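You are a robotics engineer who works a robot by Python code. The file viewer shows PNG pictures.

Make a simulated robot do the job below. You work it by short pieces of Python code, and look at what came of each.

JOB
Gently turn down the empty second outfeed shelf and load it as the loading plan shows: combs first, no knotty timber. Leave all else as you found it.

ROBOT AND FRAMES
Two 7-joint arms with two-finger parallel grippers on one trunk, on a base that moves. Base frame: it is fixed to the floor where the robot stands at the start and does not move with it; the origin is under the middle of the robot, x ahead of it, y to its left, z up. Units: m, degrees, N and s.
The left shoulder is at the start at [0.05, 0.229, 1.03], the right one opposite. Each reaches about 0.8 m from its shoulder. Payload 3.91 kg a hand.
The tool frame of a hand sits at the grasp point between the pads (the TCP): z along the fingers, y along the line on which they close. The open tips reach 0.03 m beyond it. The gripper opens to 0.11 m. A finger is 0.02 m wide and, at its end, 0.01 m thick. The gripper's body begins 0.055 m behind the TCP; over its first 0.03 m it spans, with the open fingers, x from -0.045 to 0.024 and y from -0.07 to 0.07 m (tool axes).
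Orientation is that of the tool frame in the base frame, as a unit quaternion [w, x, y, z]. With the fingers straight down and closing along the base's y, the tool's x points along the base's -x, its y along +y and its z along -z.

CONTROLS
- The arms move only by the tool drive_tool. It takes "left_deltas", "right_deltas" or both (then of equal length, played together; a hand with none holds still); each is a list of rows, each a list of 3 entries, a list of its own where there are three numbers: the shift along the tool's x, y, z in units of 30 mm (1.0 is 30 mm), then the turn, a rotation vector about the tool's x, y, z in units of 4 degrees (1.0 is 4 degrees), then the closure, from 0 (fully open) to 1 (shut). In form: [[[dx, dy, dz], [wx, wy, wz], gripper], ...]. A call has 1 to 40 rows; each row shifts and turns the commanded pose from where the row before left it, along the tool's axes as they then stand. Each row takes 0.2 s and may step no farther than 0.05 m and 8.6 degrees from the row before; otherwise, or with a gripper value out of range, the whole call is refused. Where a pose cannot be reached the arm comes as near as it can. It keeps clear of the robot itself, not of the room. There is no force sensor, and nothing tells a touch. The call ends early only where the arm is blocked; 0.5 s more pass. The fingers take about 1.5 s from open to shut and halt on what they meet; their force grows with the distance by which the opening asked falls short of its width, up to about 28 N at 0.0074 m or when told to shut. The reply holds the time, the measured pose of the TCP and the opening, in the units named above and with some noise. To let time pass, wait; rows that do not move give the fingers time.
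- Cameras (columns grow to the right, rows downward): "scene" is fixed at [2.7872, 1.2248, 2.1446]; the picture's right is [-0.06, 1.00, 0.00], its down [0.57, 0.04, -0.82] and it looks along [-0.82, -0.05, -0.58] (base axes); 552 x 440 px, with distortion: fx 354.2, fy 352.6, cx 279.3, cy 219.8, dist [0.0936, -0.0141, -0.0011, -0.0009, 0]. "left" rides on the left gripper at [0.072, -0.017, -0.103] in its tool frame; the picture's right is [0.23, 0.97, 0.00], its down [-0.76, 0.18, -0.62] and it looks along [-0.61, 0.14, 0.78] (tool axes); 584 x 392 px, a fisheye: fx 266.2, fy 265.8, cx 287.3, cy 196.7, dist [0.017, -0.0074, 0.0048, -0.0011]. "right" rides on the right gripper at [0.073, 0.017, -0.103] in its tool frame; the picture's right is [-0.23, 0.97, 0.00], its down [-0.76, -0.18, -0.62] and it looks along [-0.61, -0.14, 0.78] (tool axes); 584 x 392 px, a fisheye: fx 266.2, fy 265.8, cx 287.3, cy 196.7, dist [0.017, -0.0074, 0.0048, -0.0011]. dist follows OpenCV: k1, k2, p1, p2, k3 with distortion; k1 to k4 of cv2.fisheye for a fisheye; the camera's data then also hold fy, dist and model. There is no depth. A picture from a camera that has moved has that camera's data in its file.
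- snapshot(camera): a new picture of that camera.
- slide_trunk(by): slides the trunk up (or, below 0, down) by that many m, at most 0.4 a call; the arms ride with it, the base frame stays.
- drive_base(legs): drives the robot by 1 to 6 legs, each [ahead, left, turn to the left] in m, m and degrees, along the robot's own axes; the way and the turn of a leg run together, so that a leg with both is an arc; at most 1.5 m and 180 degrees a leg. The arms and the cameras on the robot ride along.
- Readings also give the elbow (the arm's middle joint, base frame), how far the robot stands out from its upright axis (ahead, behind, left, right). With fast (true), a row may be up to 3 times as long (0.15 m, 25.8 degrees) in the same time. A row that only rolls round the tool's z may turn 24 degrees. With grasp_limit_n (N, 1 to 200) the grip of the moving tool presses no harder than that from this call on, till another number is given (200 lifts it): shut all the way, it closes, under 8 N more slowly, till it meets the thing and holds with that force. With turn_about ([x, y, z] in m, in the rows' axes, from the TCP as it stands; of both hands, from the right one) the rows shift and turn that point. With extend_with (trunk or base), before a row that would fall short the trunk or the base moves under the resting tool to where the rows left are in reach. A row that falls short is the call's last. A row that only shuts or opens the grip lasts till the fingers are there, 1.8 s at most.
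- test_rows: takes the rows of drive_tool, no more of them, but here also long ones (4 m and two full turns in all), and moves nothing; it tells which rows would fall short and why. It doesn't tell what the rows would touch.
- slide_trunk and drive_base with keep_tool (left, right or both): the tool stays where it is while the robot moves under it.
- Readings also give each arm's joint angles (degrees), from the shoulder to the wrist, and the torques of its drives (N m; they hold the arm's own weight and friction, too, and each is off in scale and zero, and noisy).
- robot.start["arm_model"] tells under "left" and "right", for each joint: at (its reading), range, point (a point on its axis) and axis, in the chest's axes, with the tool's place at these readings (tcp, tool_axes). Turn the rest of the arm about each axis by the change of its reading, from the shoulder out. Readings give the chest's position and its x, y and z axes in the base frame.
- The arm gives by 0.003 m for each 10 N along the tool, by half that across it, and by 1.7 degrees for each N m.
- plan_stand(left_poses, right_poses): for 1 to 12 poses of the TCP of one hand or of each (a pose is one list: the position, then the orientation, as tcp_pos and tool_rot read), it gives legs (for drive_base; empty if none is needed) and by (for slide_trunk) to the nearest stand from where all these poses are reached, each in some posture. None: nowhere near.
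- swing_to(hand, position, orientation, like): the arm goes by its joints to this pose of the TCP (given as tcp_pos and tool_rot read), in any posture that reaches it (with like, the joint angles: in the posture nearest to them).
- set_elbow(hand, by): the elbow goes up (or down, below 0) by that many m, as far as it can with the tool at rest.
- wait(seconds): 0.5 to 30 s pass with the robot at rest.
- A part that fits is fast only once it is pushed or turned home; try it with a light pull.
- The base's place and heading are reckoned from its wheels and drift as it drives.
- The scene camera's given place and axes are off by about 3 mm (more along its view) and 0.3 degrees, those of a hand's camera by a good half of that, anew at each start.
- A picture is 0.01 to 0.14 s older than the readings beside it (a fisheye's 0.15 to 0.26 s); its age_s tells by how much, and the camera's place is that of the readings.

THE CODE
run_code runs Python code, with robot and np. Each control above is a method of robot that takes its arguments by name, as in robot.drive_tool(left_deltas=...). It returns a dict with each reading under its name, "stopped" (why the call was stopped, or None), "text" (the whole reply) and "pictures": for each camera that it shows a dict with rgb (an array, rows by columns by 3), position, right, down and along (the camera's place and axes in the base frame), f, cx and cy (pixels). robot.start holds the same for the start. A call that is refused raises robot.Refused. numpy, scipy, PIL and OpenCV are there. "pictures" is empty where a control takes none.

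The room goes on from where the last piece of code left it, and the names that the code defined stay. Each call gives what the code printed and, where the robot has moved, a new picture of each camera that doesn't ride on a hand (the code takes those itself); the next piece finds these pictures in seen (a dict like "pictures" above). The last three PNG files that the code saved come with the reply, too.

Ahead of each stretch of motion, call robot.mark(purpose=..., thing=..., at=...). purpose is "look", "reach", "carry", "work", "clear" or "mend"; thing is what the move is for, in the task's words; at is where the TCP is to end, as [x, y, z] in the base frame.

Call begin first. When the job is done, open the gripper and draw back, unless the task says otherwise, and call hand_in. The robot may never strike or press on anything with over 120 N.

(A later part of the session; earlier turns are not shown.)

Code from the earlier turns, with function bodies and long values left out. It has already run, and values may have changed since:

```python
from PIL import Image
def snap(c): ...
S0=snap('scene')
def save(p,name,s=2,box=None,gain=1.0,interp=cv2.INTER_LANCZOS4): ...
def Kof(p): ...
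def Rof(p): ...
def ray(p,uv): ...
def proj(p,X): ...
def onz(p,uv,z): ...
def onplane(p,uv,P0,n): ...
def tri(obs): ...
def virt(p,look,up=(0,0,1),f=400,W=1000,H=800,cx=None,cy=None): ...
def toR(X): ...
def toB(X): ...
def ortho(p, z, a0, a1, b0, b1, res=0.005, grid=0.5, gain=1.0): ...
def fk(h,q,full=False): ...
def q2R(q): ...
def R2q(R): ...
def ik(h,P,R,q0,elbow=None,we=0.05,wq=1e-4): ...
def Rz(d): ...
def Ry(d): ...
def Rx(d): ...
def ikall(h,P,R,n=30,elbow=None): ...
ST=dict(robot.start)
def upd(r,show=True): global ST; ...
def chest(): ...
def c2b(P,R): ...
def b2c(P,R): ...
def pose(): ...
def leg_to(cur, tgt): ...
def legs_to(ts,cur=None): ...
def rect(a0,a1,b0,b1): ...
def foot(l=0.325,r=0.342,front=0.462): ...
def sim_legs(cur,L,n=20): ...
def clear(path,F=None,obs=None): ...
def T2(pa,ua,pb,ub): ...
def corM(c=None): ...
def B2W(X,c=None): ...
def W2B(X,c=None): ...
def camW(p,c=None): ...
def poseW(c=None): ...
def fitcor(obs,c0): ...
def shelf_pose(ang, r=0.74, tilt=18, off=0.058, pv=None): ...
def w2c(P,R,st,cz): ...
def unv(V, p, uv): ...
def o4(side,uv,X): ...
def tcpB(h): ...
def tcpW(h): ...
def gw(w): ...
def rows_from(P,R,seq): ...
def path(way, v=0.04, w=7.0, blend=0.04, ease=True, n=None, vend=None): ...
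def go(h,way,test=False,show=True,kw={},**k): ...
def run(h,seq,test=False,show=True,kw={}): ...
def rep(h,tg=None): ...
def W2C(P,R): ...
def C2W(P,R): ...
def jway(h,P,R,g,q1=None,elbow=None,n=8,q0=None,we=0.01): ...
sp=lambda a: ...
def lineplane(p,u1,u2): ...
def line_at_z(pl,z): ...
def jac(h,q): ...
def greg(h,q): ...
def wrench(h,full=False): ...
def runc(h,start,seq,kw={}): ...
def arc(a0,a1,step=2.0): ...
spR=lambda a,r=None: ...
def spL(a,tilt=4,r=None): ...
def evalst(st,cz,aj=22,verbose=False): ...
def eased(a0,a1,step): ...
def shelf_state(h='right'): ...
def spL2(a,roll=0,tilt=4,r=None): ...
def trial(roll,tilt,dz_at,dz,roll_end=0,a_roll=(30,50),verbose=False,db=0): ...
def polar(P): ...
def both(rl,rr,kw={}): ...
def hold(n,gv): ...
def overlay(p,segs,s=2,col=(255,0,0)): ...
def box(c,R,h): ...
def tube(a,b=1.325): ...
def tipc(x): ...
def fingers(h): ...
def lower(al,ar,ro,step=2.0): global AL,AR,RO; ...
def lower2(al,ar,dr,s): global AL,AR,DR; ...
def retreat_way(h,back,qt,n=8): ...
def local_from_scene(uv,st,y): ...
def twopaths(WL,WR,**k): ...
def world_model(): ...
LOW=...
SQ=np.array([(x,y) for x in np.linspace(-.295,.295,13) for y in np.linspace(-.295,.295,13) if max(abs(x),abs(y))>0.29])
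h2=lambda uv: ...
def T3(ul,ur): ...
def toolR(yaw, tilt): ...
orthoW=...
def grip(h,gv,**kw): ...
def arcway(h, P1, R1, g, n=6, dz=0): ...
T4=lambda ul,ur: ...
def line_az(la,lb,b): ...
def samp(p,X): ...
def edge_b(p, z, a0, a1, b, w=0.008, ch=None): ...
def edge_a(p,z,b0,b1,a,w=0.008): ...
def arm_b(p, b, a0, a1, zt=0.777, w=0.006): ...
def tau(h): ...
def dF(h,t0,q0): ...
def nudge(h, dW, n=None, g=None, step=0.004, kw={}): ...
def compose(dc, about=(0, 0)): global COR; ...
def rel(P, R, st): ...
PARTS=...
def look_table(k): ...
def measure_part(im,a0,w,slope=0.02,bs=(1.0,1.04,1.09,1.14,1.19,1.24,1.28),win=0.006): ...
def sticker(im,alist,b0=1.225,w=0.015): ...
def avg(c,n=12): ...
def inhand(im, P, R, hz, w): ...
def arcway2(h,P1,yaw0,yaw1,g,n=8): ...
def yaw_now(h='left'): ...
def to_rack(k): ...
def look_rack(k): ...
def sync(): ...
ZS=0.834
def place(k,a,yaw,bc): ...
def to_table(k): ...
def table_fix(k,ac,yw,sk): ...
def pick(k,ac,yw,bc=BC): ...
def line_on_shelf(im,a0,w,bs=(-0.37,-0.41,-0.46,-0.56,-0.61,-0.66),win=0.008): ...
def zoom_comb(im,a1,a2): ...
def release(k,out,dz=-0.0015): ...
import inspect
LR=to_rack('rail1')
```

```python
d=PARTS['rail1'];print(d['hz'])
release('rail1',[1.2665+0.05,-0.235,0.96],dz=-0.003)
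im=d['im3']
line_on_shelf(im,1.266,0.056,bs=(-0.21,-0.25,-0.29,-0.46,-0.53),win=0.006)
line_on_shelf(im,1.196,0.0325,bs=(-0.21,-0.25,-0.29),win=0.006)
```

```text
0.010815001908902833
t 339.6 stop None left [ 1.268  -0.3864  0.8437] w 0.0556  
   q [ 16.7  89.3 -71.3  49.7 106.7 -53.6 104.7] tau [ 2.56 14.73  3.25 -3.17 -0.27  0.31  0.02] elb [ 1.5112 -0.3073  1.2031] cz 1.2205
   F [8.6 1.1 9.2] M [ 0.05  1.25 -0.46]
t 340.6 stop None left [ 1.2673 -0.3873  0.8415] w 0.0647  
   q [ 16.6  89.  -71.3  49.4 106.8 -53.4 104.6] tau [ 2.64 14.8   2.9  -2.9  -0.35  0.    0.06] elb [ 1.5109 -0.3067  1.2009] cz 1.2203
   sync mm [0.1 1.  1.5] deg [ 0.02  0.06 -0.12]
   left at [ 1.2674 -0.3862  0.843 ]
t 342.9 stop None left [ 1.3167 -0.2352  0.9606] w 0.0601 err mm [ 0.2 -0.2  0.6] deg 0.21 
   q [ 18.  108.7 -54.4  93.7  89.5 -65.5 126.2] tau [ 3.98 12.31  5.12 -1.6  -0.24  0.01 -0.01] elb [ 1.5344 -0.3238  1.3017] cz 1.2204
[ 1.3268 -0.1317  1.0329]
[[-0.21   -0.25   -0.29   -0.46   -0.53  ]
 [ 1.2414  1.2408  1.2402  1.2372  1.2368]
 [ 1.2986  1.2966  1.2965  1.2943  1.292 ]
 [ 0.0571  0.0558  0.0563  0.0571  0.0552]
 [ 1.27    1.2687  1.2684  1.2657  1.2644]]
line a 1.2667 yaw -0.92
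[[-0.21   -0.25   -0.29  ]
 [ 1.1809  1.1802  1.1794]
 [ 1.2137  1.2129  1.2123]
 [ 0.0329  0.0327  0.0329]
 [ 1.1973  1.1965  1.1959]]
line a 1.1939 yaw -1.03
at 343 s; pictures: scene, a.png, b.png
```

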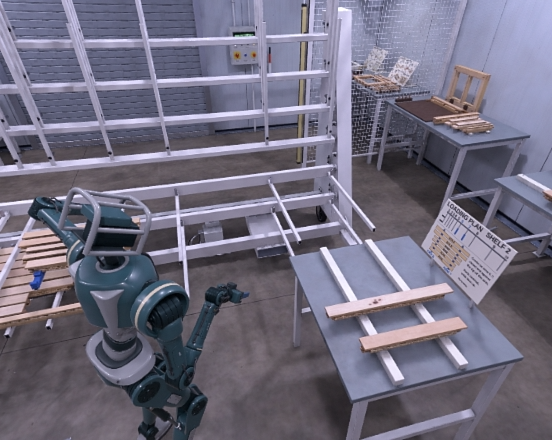

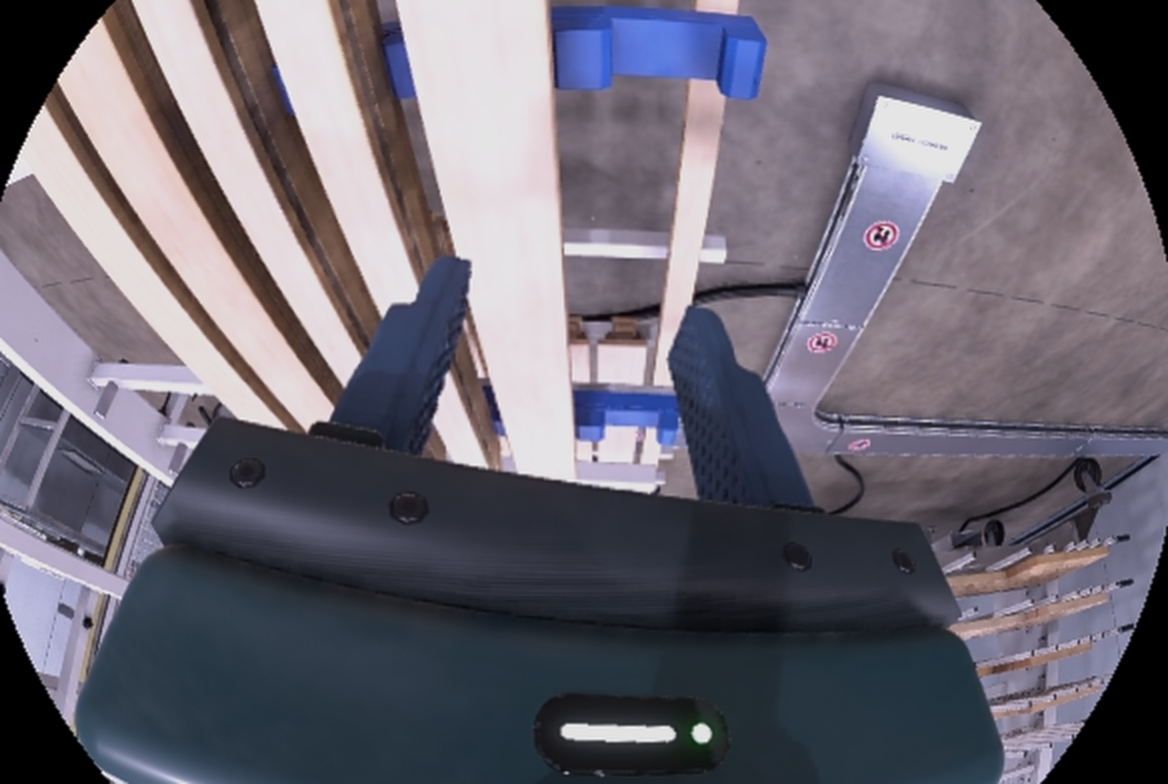

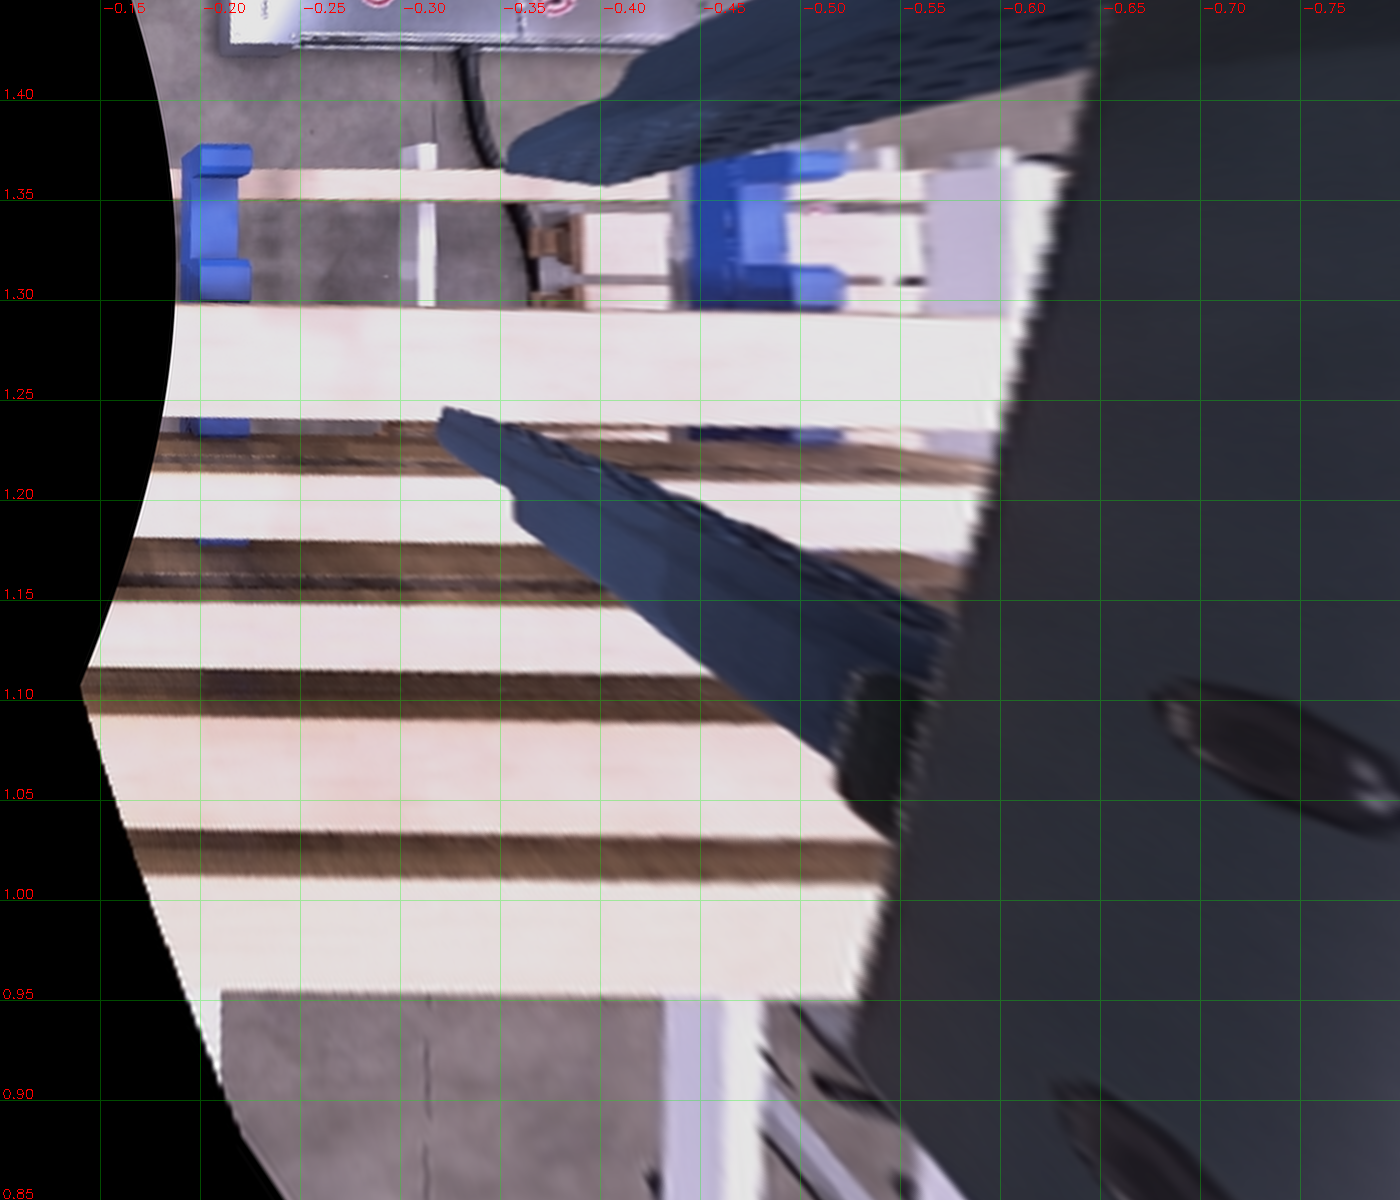

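```python
L=legs_to([PARTS['rail2']['st']],poseW());c=clear(sim_legs(poseW(),L),SQ,{'l3':LOW['l3'],'l4':LOW['l4'],'rail':(1.84,2.08,-2.5,-0.495)});print(c)
if min(c.values())>0.02: LT=to_table('rail2')
```

```text
{'l3': 0.067, 'l4': 0.372, 'rail': 0.032}
22 rows: every row is in reach
t 347.8 stop None left [1.4752 0.3969 0.986 ] w 0.0811 err mm [-1.6  0.4 -0.3] deg 0.12 
   q [ 67.8  17.4 -54.4  58.4  47.3 -83.4  28. ] tau [17.32  0.32  5.25  4.13 -0.23  0.39  0.05] elb [1.55   0.0482 1.1161] cz 1.2207
[[  0.275  -0.564 -32.656]] {'l3': 0.067, 'l4': 0.372, 'rail': 0.032}
None (2.4268563002228465, 0.38111926513685623, 90.95933809853187)
t 353.0 stop None left [2.2502 1.0378 0.9871] w 0.0811  
   q [ 67.8  17.4 -54.4  58.4  47.3 -83.4  28.1] tau [17.44  0.25  5.08  3.91 -0.23  0.36  0.01] elb [2.1158 0.7089 1.1196] cz 1.2207
   sync mm [-0.  -0.7  0.1] deg [ 0.12 -0.12 -0.  ]
[2.2645 0.9338 1.0596]
at 353 s; pictures: scene, b.png
```

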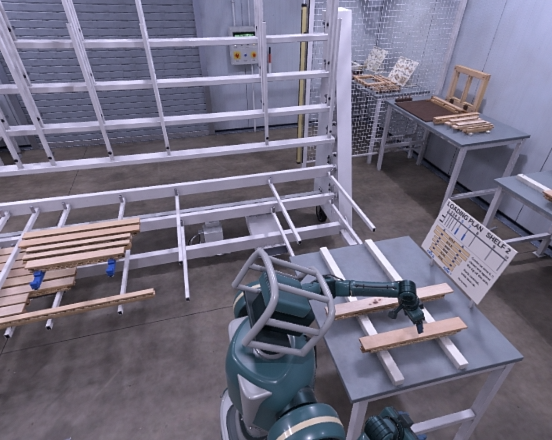

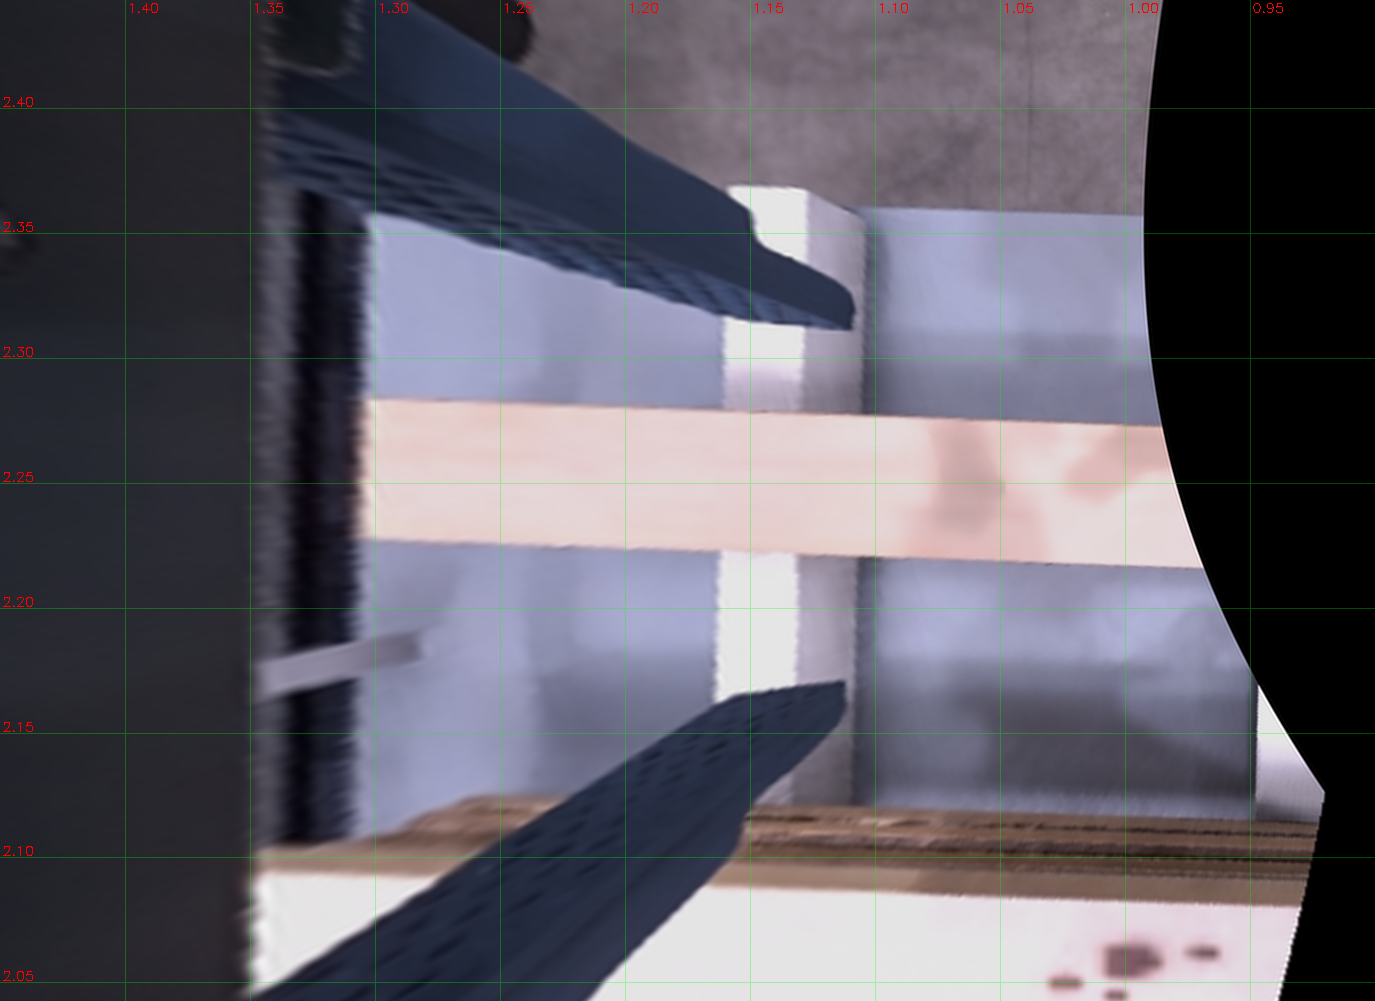

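```python
ac,yw=measure_part(LT,2.2478,0.056,0.035)
alist=[2.175,2.19,2.21,2.29,2.305,2.36]
sk=sticker(LT,alist,1.226);print(sk)
```

```text
width [0.0559 0.0559 0.0561 0.056  0.0558 0.0562 0.0555] res [-0.0001 -0.      0.0001 -0.0001  0.0001  0.0002 -0.0001] a 2.2475 yaw 88.04
[array([1.2284, 5.4821]), array([1.228 , 7.0401]), array([1.2266, 5.0698]), array([1.225 , 3.5134]), array([1.2249, 7.7022]), array([1.2238, 0.1394])]
at 353 s; pictures: none, as the robot has not moved
```

```python
ac,yw,bc=table_fix('rail2',ac,yw,[(a,s[0]) for a,s in zip(alist,sk) if a<2.31]);print(ac,yw,bc)
ok=pick('rail2',ac,yw,bc);print(ok)
```

```text
drift 0.0047 0.0067 1.13 (2.4357801558551704, 0.3781201238027433, 92.08709856882105)
2.243 89.16717167811069 1.062759
t 355.1 stop None left [2.2404 1.0646 0.8949] w 0.0742 err mm [-1.6  1.8 -2.1] deg 0.47 
   q [ 66.8   7.2 -54.4  31.3  45.8 -66.1  16.7] tau [19.04 -0.9   3.18  3.98 -0.1   0.46 -0.04] elb [2.1689 0.7073 1.108 ] cz 1.2208
t 356.2 stop None left [2.2407 1.0647 0.8951] w 0.0559  
   q [ 66.8   7.2 -54.4  31.3  45.8 -66.1  16.7] tau [18.52 -0.46  3.21  4.16 -0.16  0.41  0.  ] elb [2.1697 0.7076 1.111 ] cz 1.2208
   sync mm [ 0.7 -1.7  0.7] deg [ 0.05  0.02 -0.27]
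t 358.0 stop None left [2.2412 1.0346 0.9808] w 0.0559 err mm [-0.8  1.9 -1.2] deg 0.05 
   q [ 67.2  17.4 -54.   57.8  46.7 -82.6  27.1] tau [21.47 -0.67  6.09  5.08 -0.42  0.6   0.05] elb [2.1184 0.6994 1.1175] cz 1.2218
   sync mm [ 0.9 -1.5  0. ] deg [0.23 0.2  0.08]
[[-0.07   -0.055  -0.04   -0.025   0.02    0.03  ]
 [-0.0278 -0.0279 -0.028  -0.0279 -0.0281 -0.0281]
 [ 0.0277  0.0276  0.0275  0.0276  0.0292  0.0306]
 [-0.0001 -0.0001 -0.0002 -0.0002  0.0006  0.0012]
 [ 0.0555  0.0555  0.0555  0.0555  0.0574  0.0588]] 
cam [ 0.0176 -0.1031  0.9678]
True
at 358 s; pictures: scene, a.png
```

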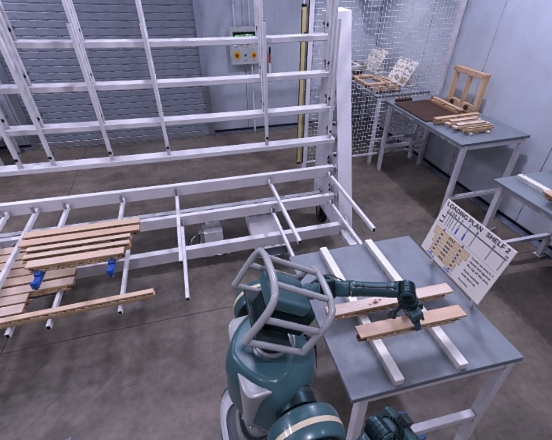

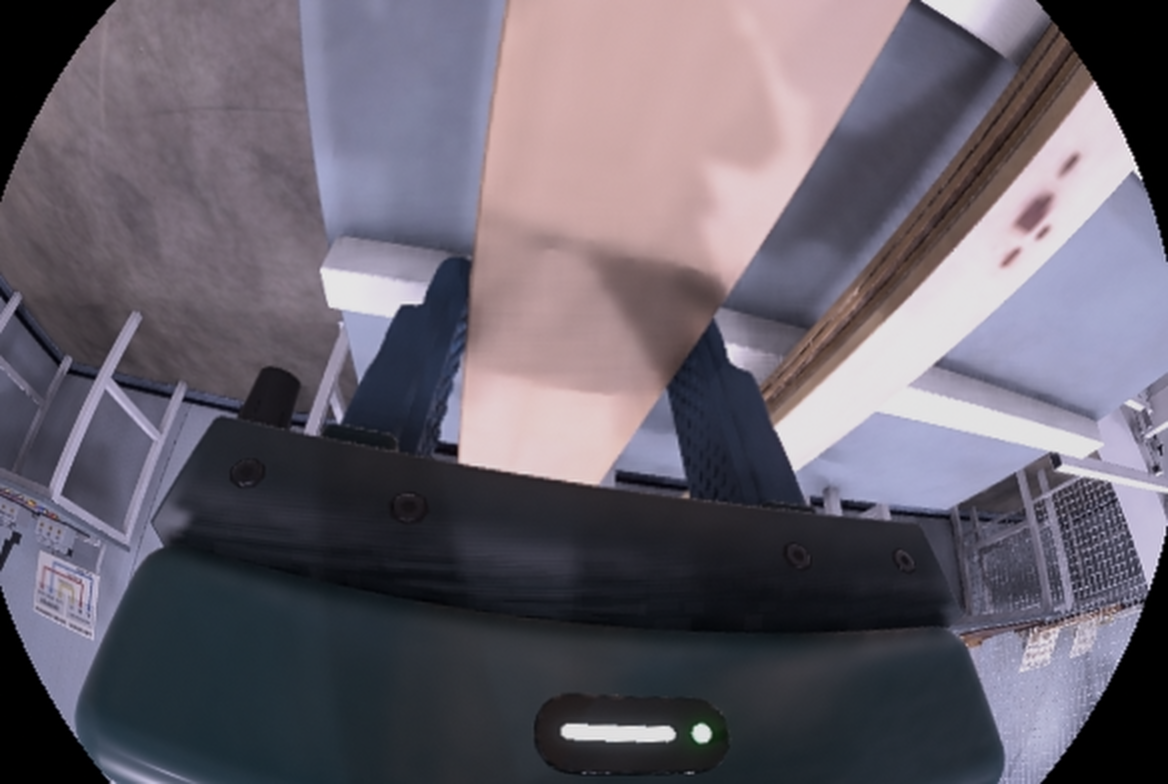

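```python
LR=to_rack('rail2')
```

```text
[[-0.296  0.491 32.901]] {'rail': 0.032}
None (2.0697111464865983, -0.050183950868409544, 124.51368699582073)
25 rows: every row is in reach
t 368.3 stop None left [ 1.4674 -0.3835  0.9333] w 0.0559 err mm [ 1.4 -1.5 -1.7] deg 0.07 
   q [ 17.8 119.9 -83.8  96.  103.7 -41.  123.9] tau [-0.34 15.03  3.38 -2.74 -0.4  -0.36 -0.05] elb [ 1.6483 -0.3297  1.3541] cz 1.2236
[ 1.4499 -0.2802  1.0069]
at 368 s; pictures: scene, a.png, b.png
```

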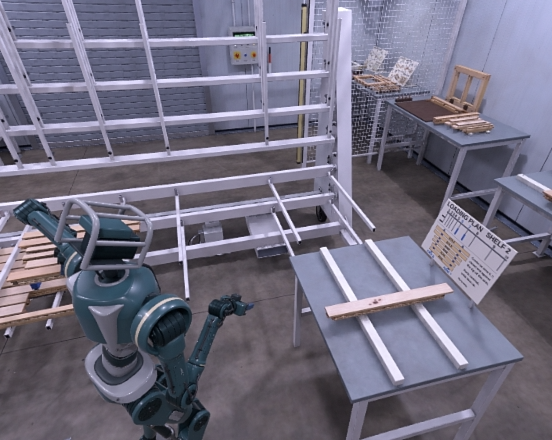

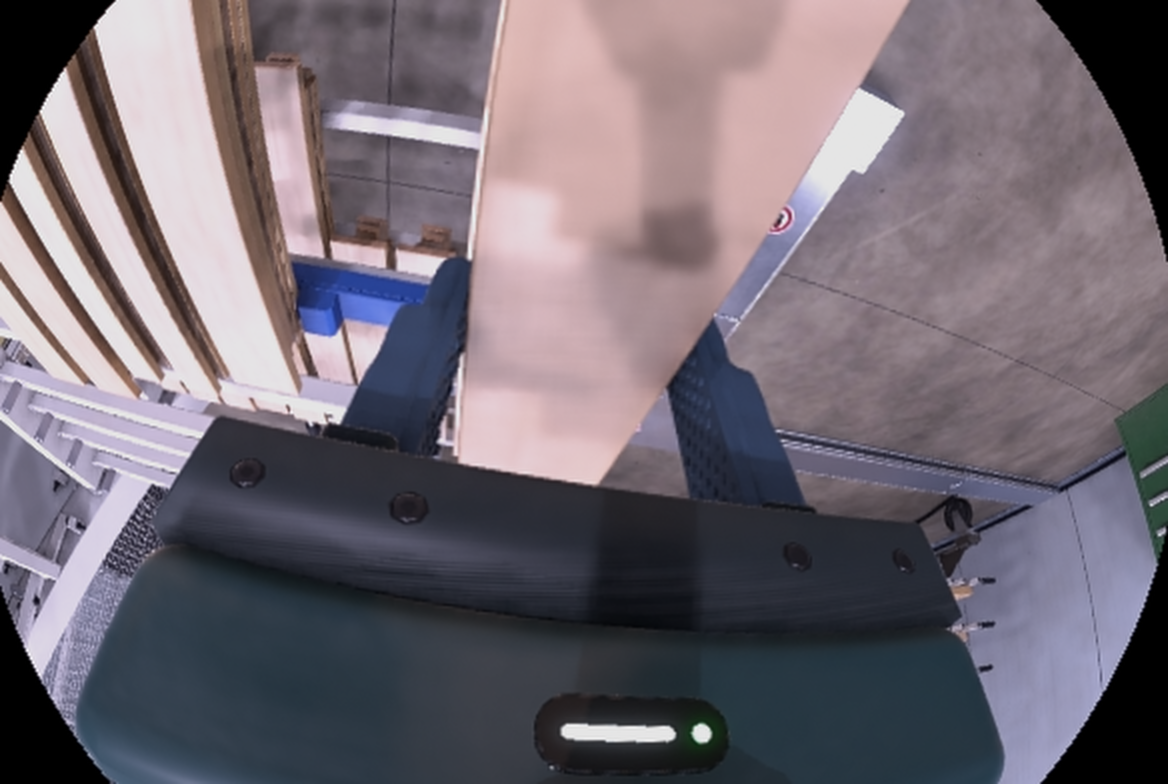

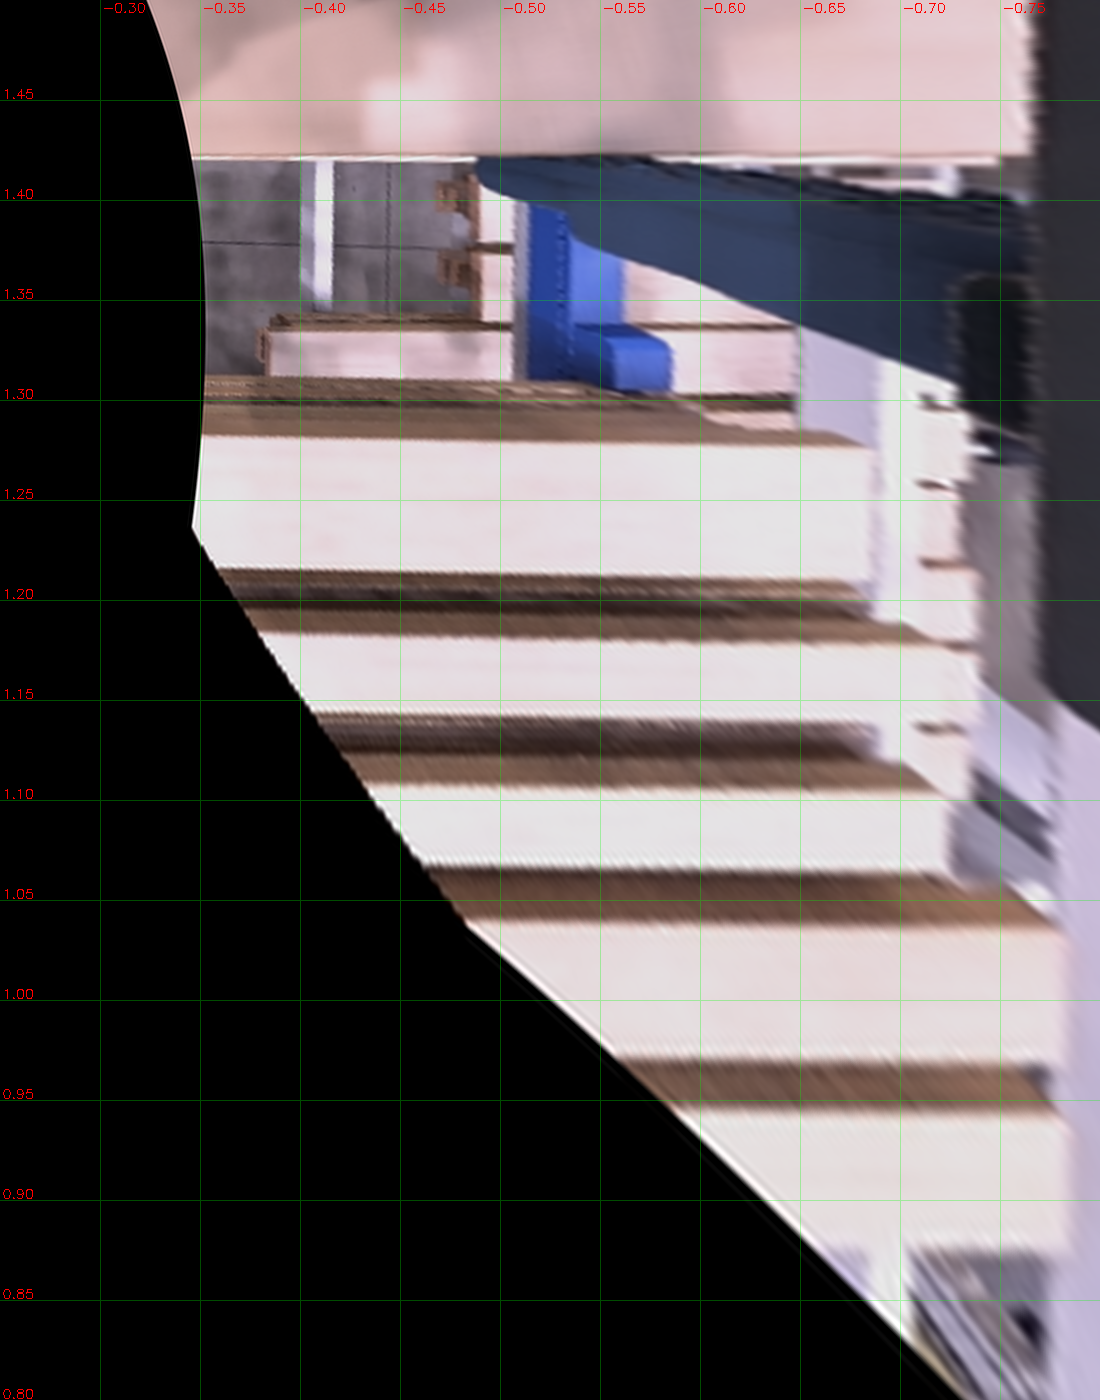

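```python
r1=line_on_shelf(LR,1.2775,0.056,bs=(-0.37,-0.41,-0.46,-0.5,-0.56,-0.6),win=0.005)
b2=line_on_shelf(LR,1.205,0.0327,bs=(-0.41,-0.46,-0.5,-0.56,-0.61),win=0.005)
zoom_comb(LR,1.34,1.38);print(camW(LR)['position'])
```

```text
[[-0.37   -0.41   -0.46   -0.5    -0.56   -0.6   ]
 [ 1.2504  1.2496  1.2486  1.2478  1.2465  1.2457]
 [ 1.3067  1.3059  1.3048  1.3042  1.3033  1.3026]
 [ 0.0563  0.0563  0.0562  0.0565  0.0568  0.0569]
 [ 1.2785  1.2777  1.2767  1.276   1.2749  1.2742]]
line a 1.2780 yaw -1.09
[[-0.41   -0.46   -0.5    -0.56   -0.61  ]
 [ 1.189   1.1879  1.1869  1.1858  1.1851]
 [ 1.2221  1.2212  1.2203  1.2191  1.2187]
 [ 0.0331  0.0333  0.0334  0.0333  0.0336]
 [ 1.2056  1.2046  1.2036  1.2024  1.2019]]
line a 1.2057 yaw -1.08
0.8 6 [nan nan  0.  0.]
0.86 6 [nan nan  0.  0.]
0.9 6 [    nan -0.5701  0.      3.6   ]
[ 1.4499 -0.2802  1.0069]
at 368 s; pictures: a.png
```

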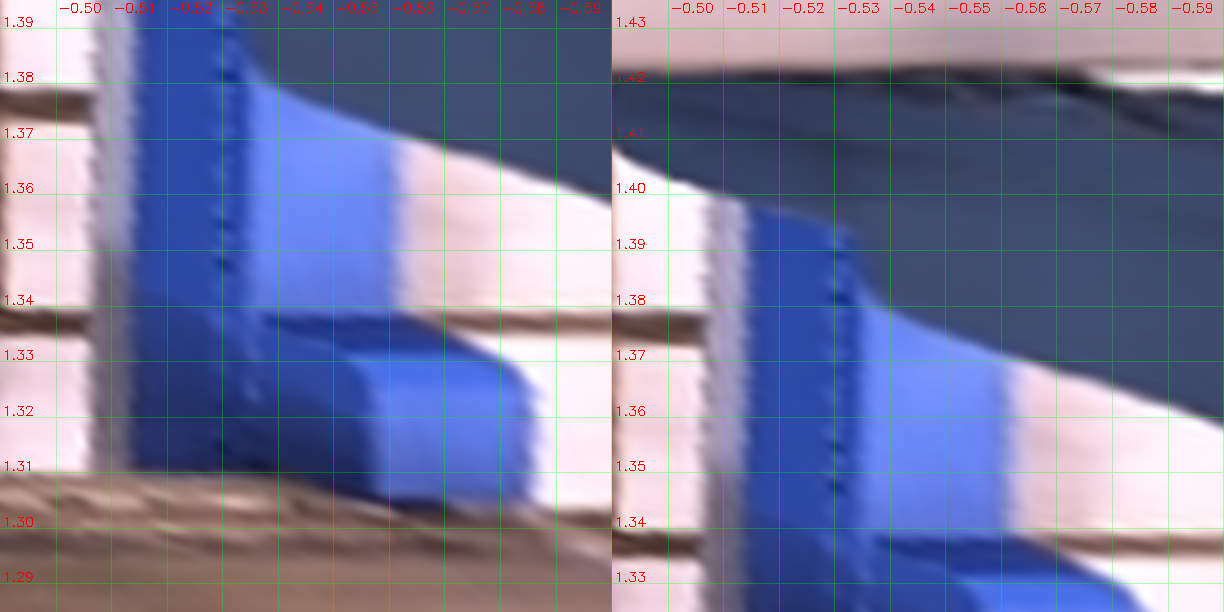

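```python
sync();place('rail2',1.3550,-1.0,-0.399)
```

```text
sync mm [-0.4  0.3  1.4] deg [-0.04  0.01 -0.08]
t 370.5 stop None left [ 1.3546 -0.3942  0.8689] w 0.0559 err mm [-0.4  0.  -1.9] deg 0.27 
   q [ 20.1  94.8 -77.   55.6 109.1 -52.2 105.3] tau [ 2.16 17.21  3.39 -4.31 -0.46  0.04 -0.02] elb [ 1.5975 -0.3169  1.2316] cz 1.2236
   sync mm [ 1.5 -1.1  0.5] deg [-0.25  0.1  -0.06]
t 372.1 stop None left [ 1.3545 -0.3937  0.8418] w 0.0559 err mm [-0.5  0.5 -0. ] deg 0.34 
   q [ 19.5  90.  -77.2  50.5 109.1 -51.3 104.1] tau [ 3.08 16.52  3.4  -3.18 -0.43 -0.12  0.09] elb [ 1.5888 -0.3086  1.2042] cz 1.2236
   F [-4.1 -5.  -2. ] M [ 0.85 -0.63  0.11]
   sync mm [1.2 1.  1.8] deg [-0.19 -0.09  0.06]
at 372 s; pictures: scene, a.png
```

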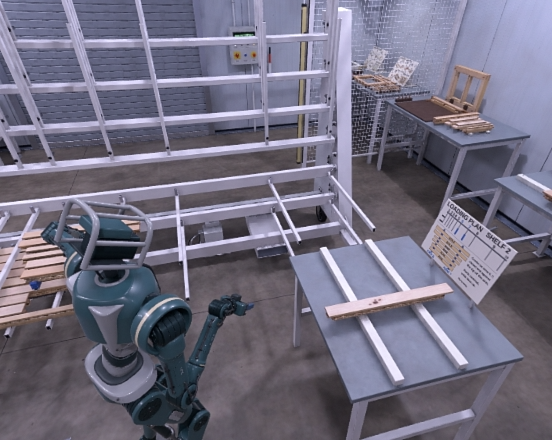

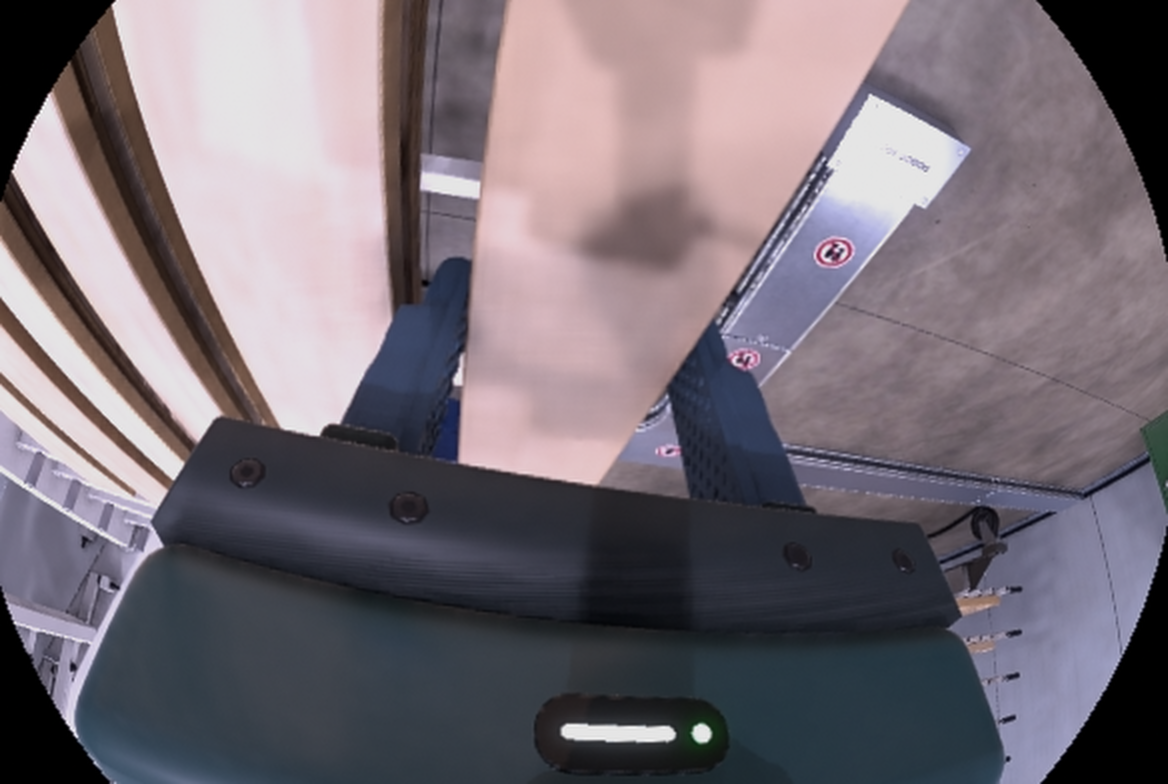

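```python
d=PARTS['rail2'];print(d['hz'])
release('rail2',[1.44,-0.19,1.0],dz=-0.003)
im=d['im3']
line_on_shelf(im,1.355,0.056,bs=(-0.21,-0.25,-0.29,-0.46,-0.53),win=0.006)
line_on_shelf(im,1.279,0.056,bs=(-0.21,-0.25,-0.29),win=0.006)
```

```text
0.008845570479557474
t 372.5 stop None left [ 1.3544 -0.3935  0.8418] w 0.0559  
   q [ 19.5  89.7 -77.2  50.1 109.2 -51.3 103.9] tau [ 1.84 13.16  2.42 -2.89 -0.25  0.33  0.1 ] elb [ 1.5927 -0.3058  1.2052] cz 1.2241
   F [ 0.4 -0.4  8.5] M [ 0.38 -0.2  -0.06]
t 373.3 stop None left [ 1.3549 -0.3927  0.8384] w 0.0647  
   q [ 19.3  89.4 -77.4  50.1 109.3 -50.9 104.1] tau [ 3.04 14.63  2.86 -3.29 -0.34 -0.07 -0.01] elb [ 1.5902 -0.3058  1.2054] cz 1.2236
   sync mm [ 0.4 -0.8  1.9] deg [-0.24 -0.02 -0.14]
   left at [ 1.3553 -0.3935  0.8403]
t 376.1 stop None left [ 1.4384 -0.1896  0.9992] w 0.0597 err mm [-1.6  0.4 -0.8] deg 0.46 
   q [ 21.2 111.6 -49.3 105.6  88.4 -74.1 135.8] tau [ 3.92 11.33  5.42 -1.31 -0.24 -0.05 -0.05] elb [ 1.627  -0.3298  1.3237] cz 1.2236
[ 1.4501 -0.0832  1.0692]
[[-0.21   -0.25   -0.29   -0.46   -0.53  ]
 [ 1.3304  1.3294  1.3286  1.3251  1.3238]
 [ 1.386   1.3851  1.3842  1.3808  1.3821]
 [ 0.0557  0.0558  0.0557  0.0557  0.0583]
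 [ 1.3582  1.3572  1.3564  1.353   1.353 ]]
line a 1.3542 yaw -1.19
[[-0.21   -0.25   -0.29  ]
 [ 1.2552  1.2545  1.2538]
 [ 1.3109  1.3103  1.3097]
 [ 0.0557  0.0558  0.056 ]
 [ 1.2831  1.2824  1.2818]]
line a 1.2800 yaw -0.95
at 376 s; pictures: scene, a.png, b.png
```

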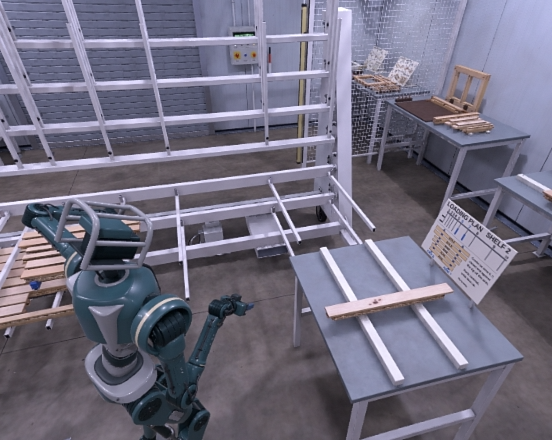

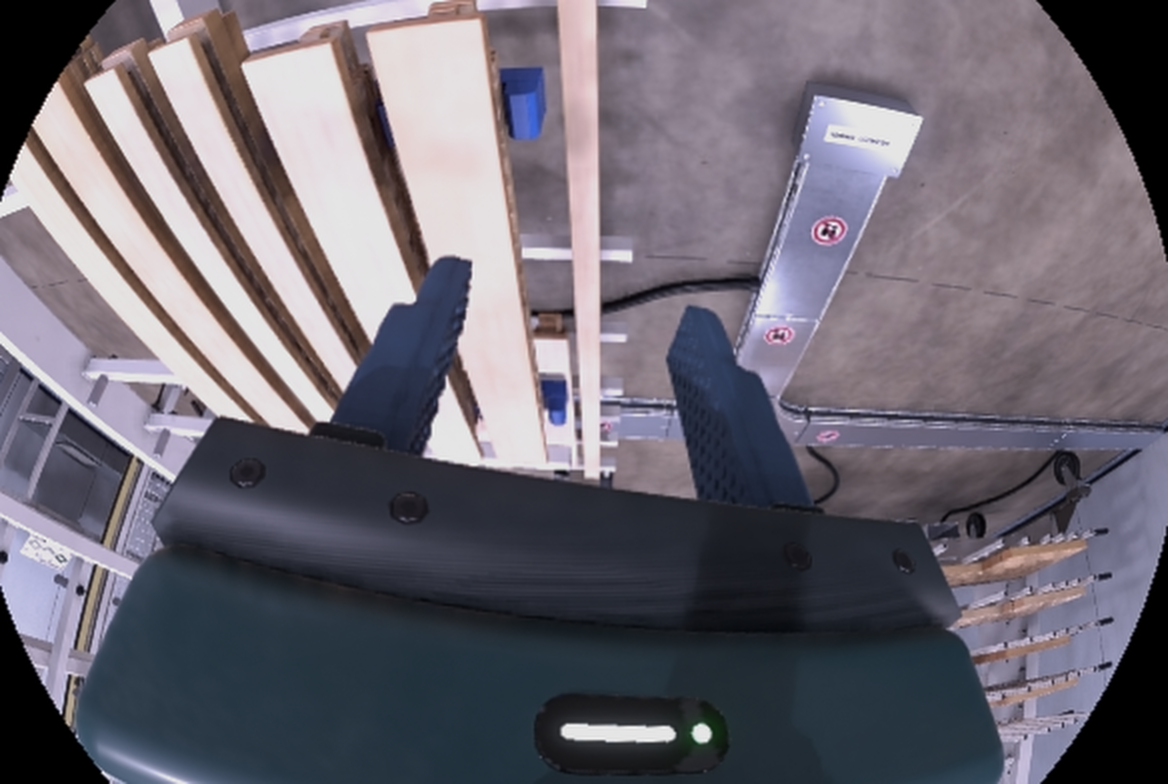

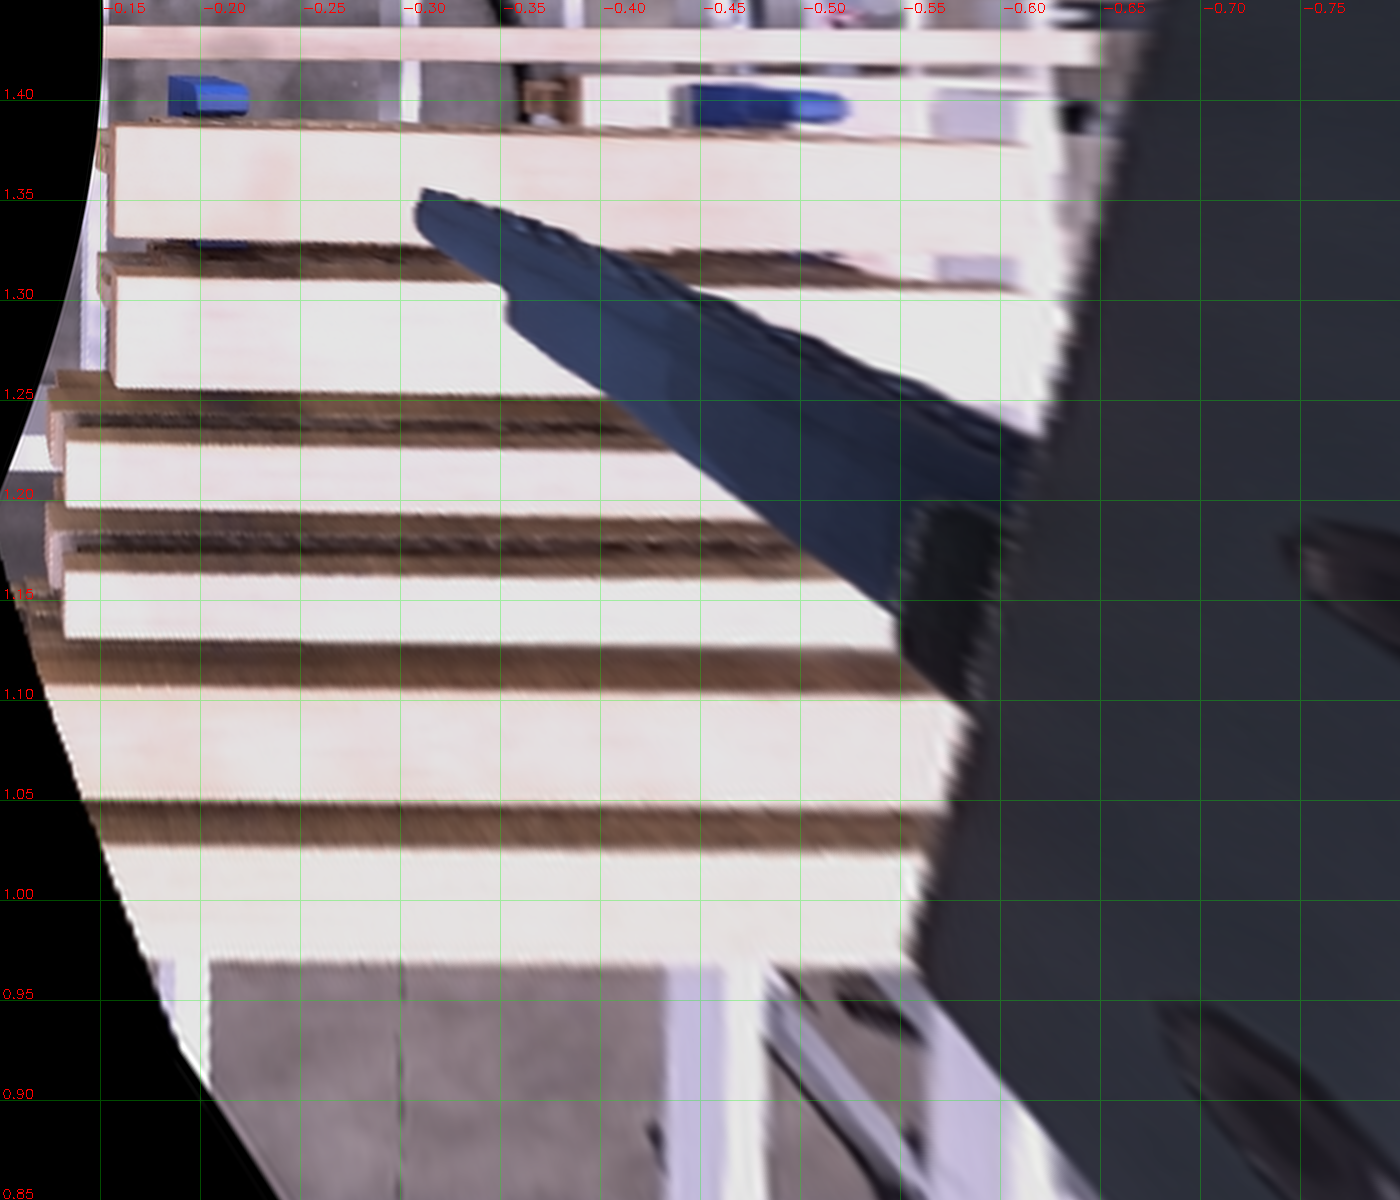

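```python
sync()
WAY=arcway2('left',[1.56,0.02,1.04],yaw_now(),225,0.0)
r=go('left',WAY,test=True)
ST_END=(2.12,0.30,112)
L=legs_to([ST_END],poseW());c=clear(sim_legs(poseW(),L),SQ,{'l3':LOW['l3'],'l4':LOW['l4'],'rail':(1.84,2.08,-2.5,-0.495)});print(np.round(L,3),c)
if 'every row' in r['text'] and min(c.values())>0.02:
    now=poseW();Pend=Rz(ST_END[2]-now[2])@(np.array([1.56,0.02,1.04])-[now[0],now[1],0])+[ST_END[0],ST_END[1],0];print(Pend)
    robot.mark(purpose='clear',thing='loaded second outfeed shelf',at=W2B(Pend).tolist())
    go('left',WAY)
    upd(robot.drive_base(legs=L),False);print(ST['stopped'],poseW());rep('left')
    SF=avg('scene',10);save(SF,'a.png',5,box=(0,190,200,350))
    Image.fromarray(orthoW(camW(SF,np.zeros(3)),ZS,0.85,1.5,-0.85,0.0,0.0008,0.05)).save('b.png')
```

```text
sync mm [ 1.7  1.9 -1.5] deg [-0.09  0.03 -0.16]
9 rows: every row is in reach
[[  0.288  -0.21  -12.518]] {'l3': 0.073, 'l4': 0.297, 'rail': 0.032}
[1.6367 0.4818 1.04  ]
t 378.5 stop None left [1.5587 0.0188 1.0413] w 0.1078 err mm [-1.3 -1.2  1.3] deg 0.35 
   q [  56.1   73.5  -52.4  124.1   73.6 -115.5  144. ] tau [ 7.58  4.59  6.    1.23 -0.27 -0.1  -0.03] elb [ 1.5589 -0.2287  1.1767] cz 1.2215
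None (2.11708603852148, 0.2994649295883757, 111.73390226440809)
t 381.1 stop None left [1.6357 0.4817 1.0413] w 0.1078  
   q [  56.1   73.5  -52.3  124.    73.6 -115.5  143.9] tau [ 7.51  4.41  6.19  1.32 -0.25 -0.06 -0.04] elb [1.583  0.2377 1.1748] cz 1.222
at 381 s; pictures: scene, a.png, b.png
```

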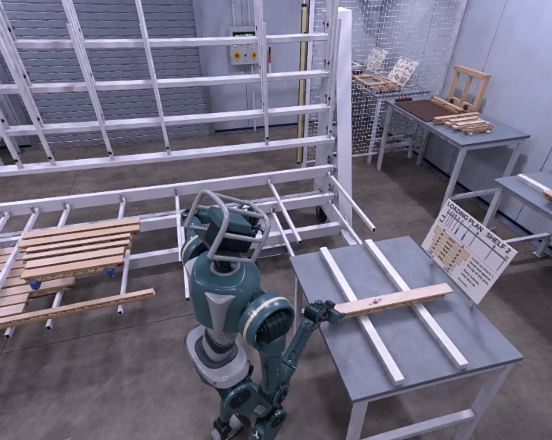

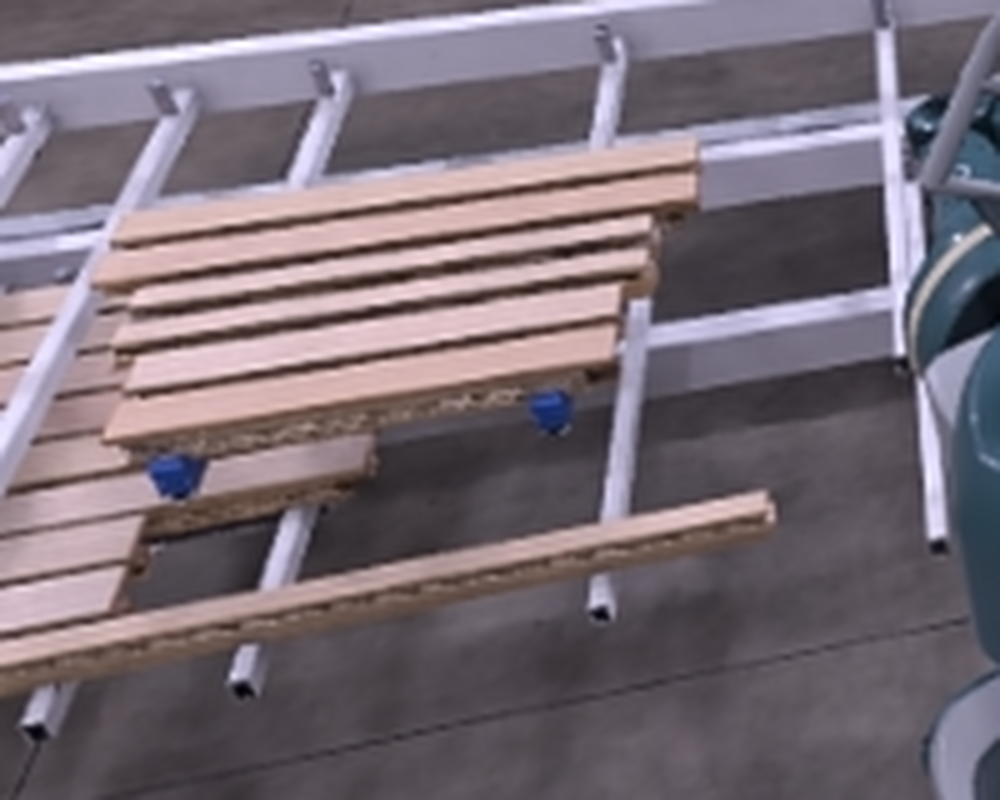

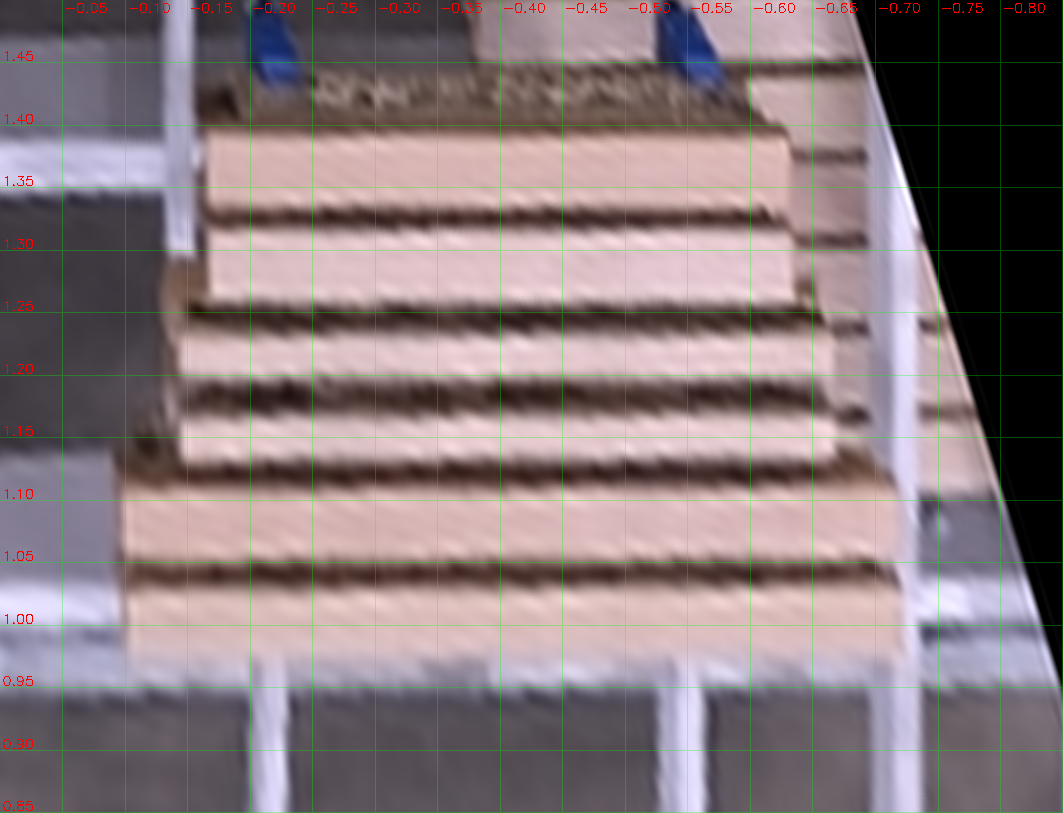

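```python
A=np.clip(S0['rgb'],0,255).astype(np.uint8);B=np.clip(SF['rgb'],0,255).astype(np.uint8)
Image.fromarray(np.hstack([A,B])).resize((552*3,660),Image.LANCZOS).save('a.png')
Dif=np.abs(A.astype(float)-B.astype(float)).max(2);Image.fromarray(np.clip(Dif*3,0,255).astype(np.uint8)).resize((1104,880)).save('b.png')
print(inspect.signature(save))
save(SF,'c.png',9,box=(415,190,525,310))
```

```text
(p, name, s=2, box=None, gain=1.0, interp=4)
at 381 s; pictures: a.png, b.png, c.png
```

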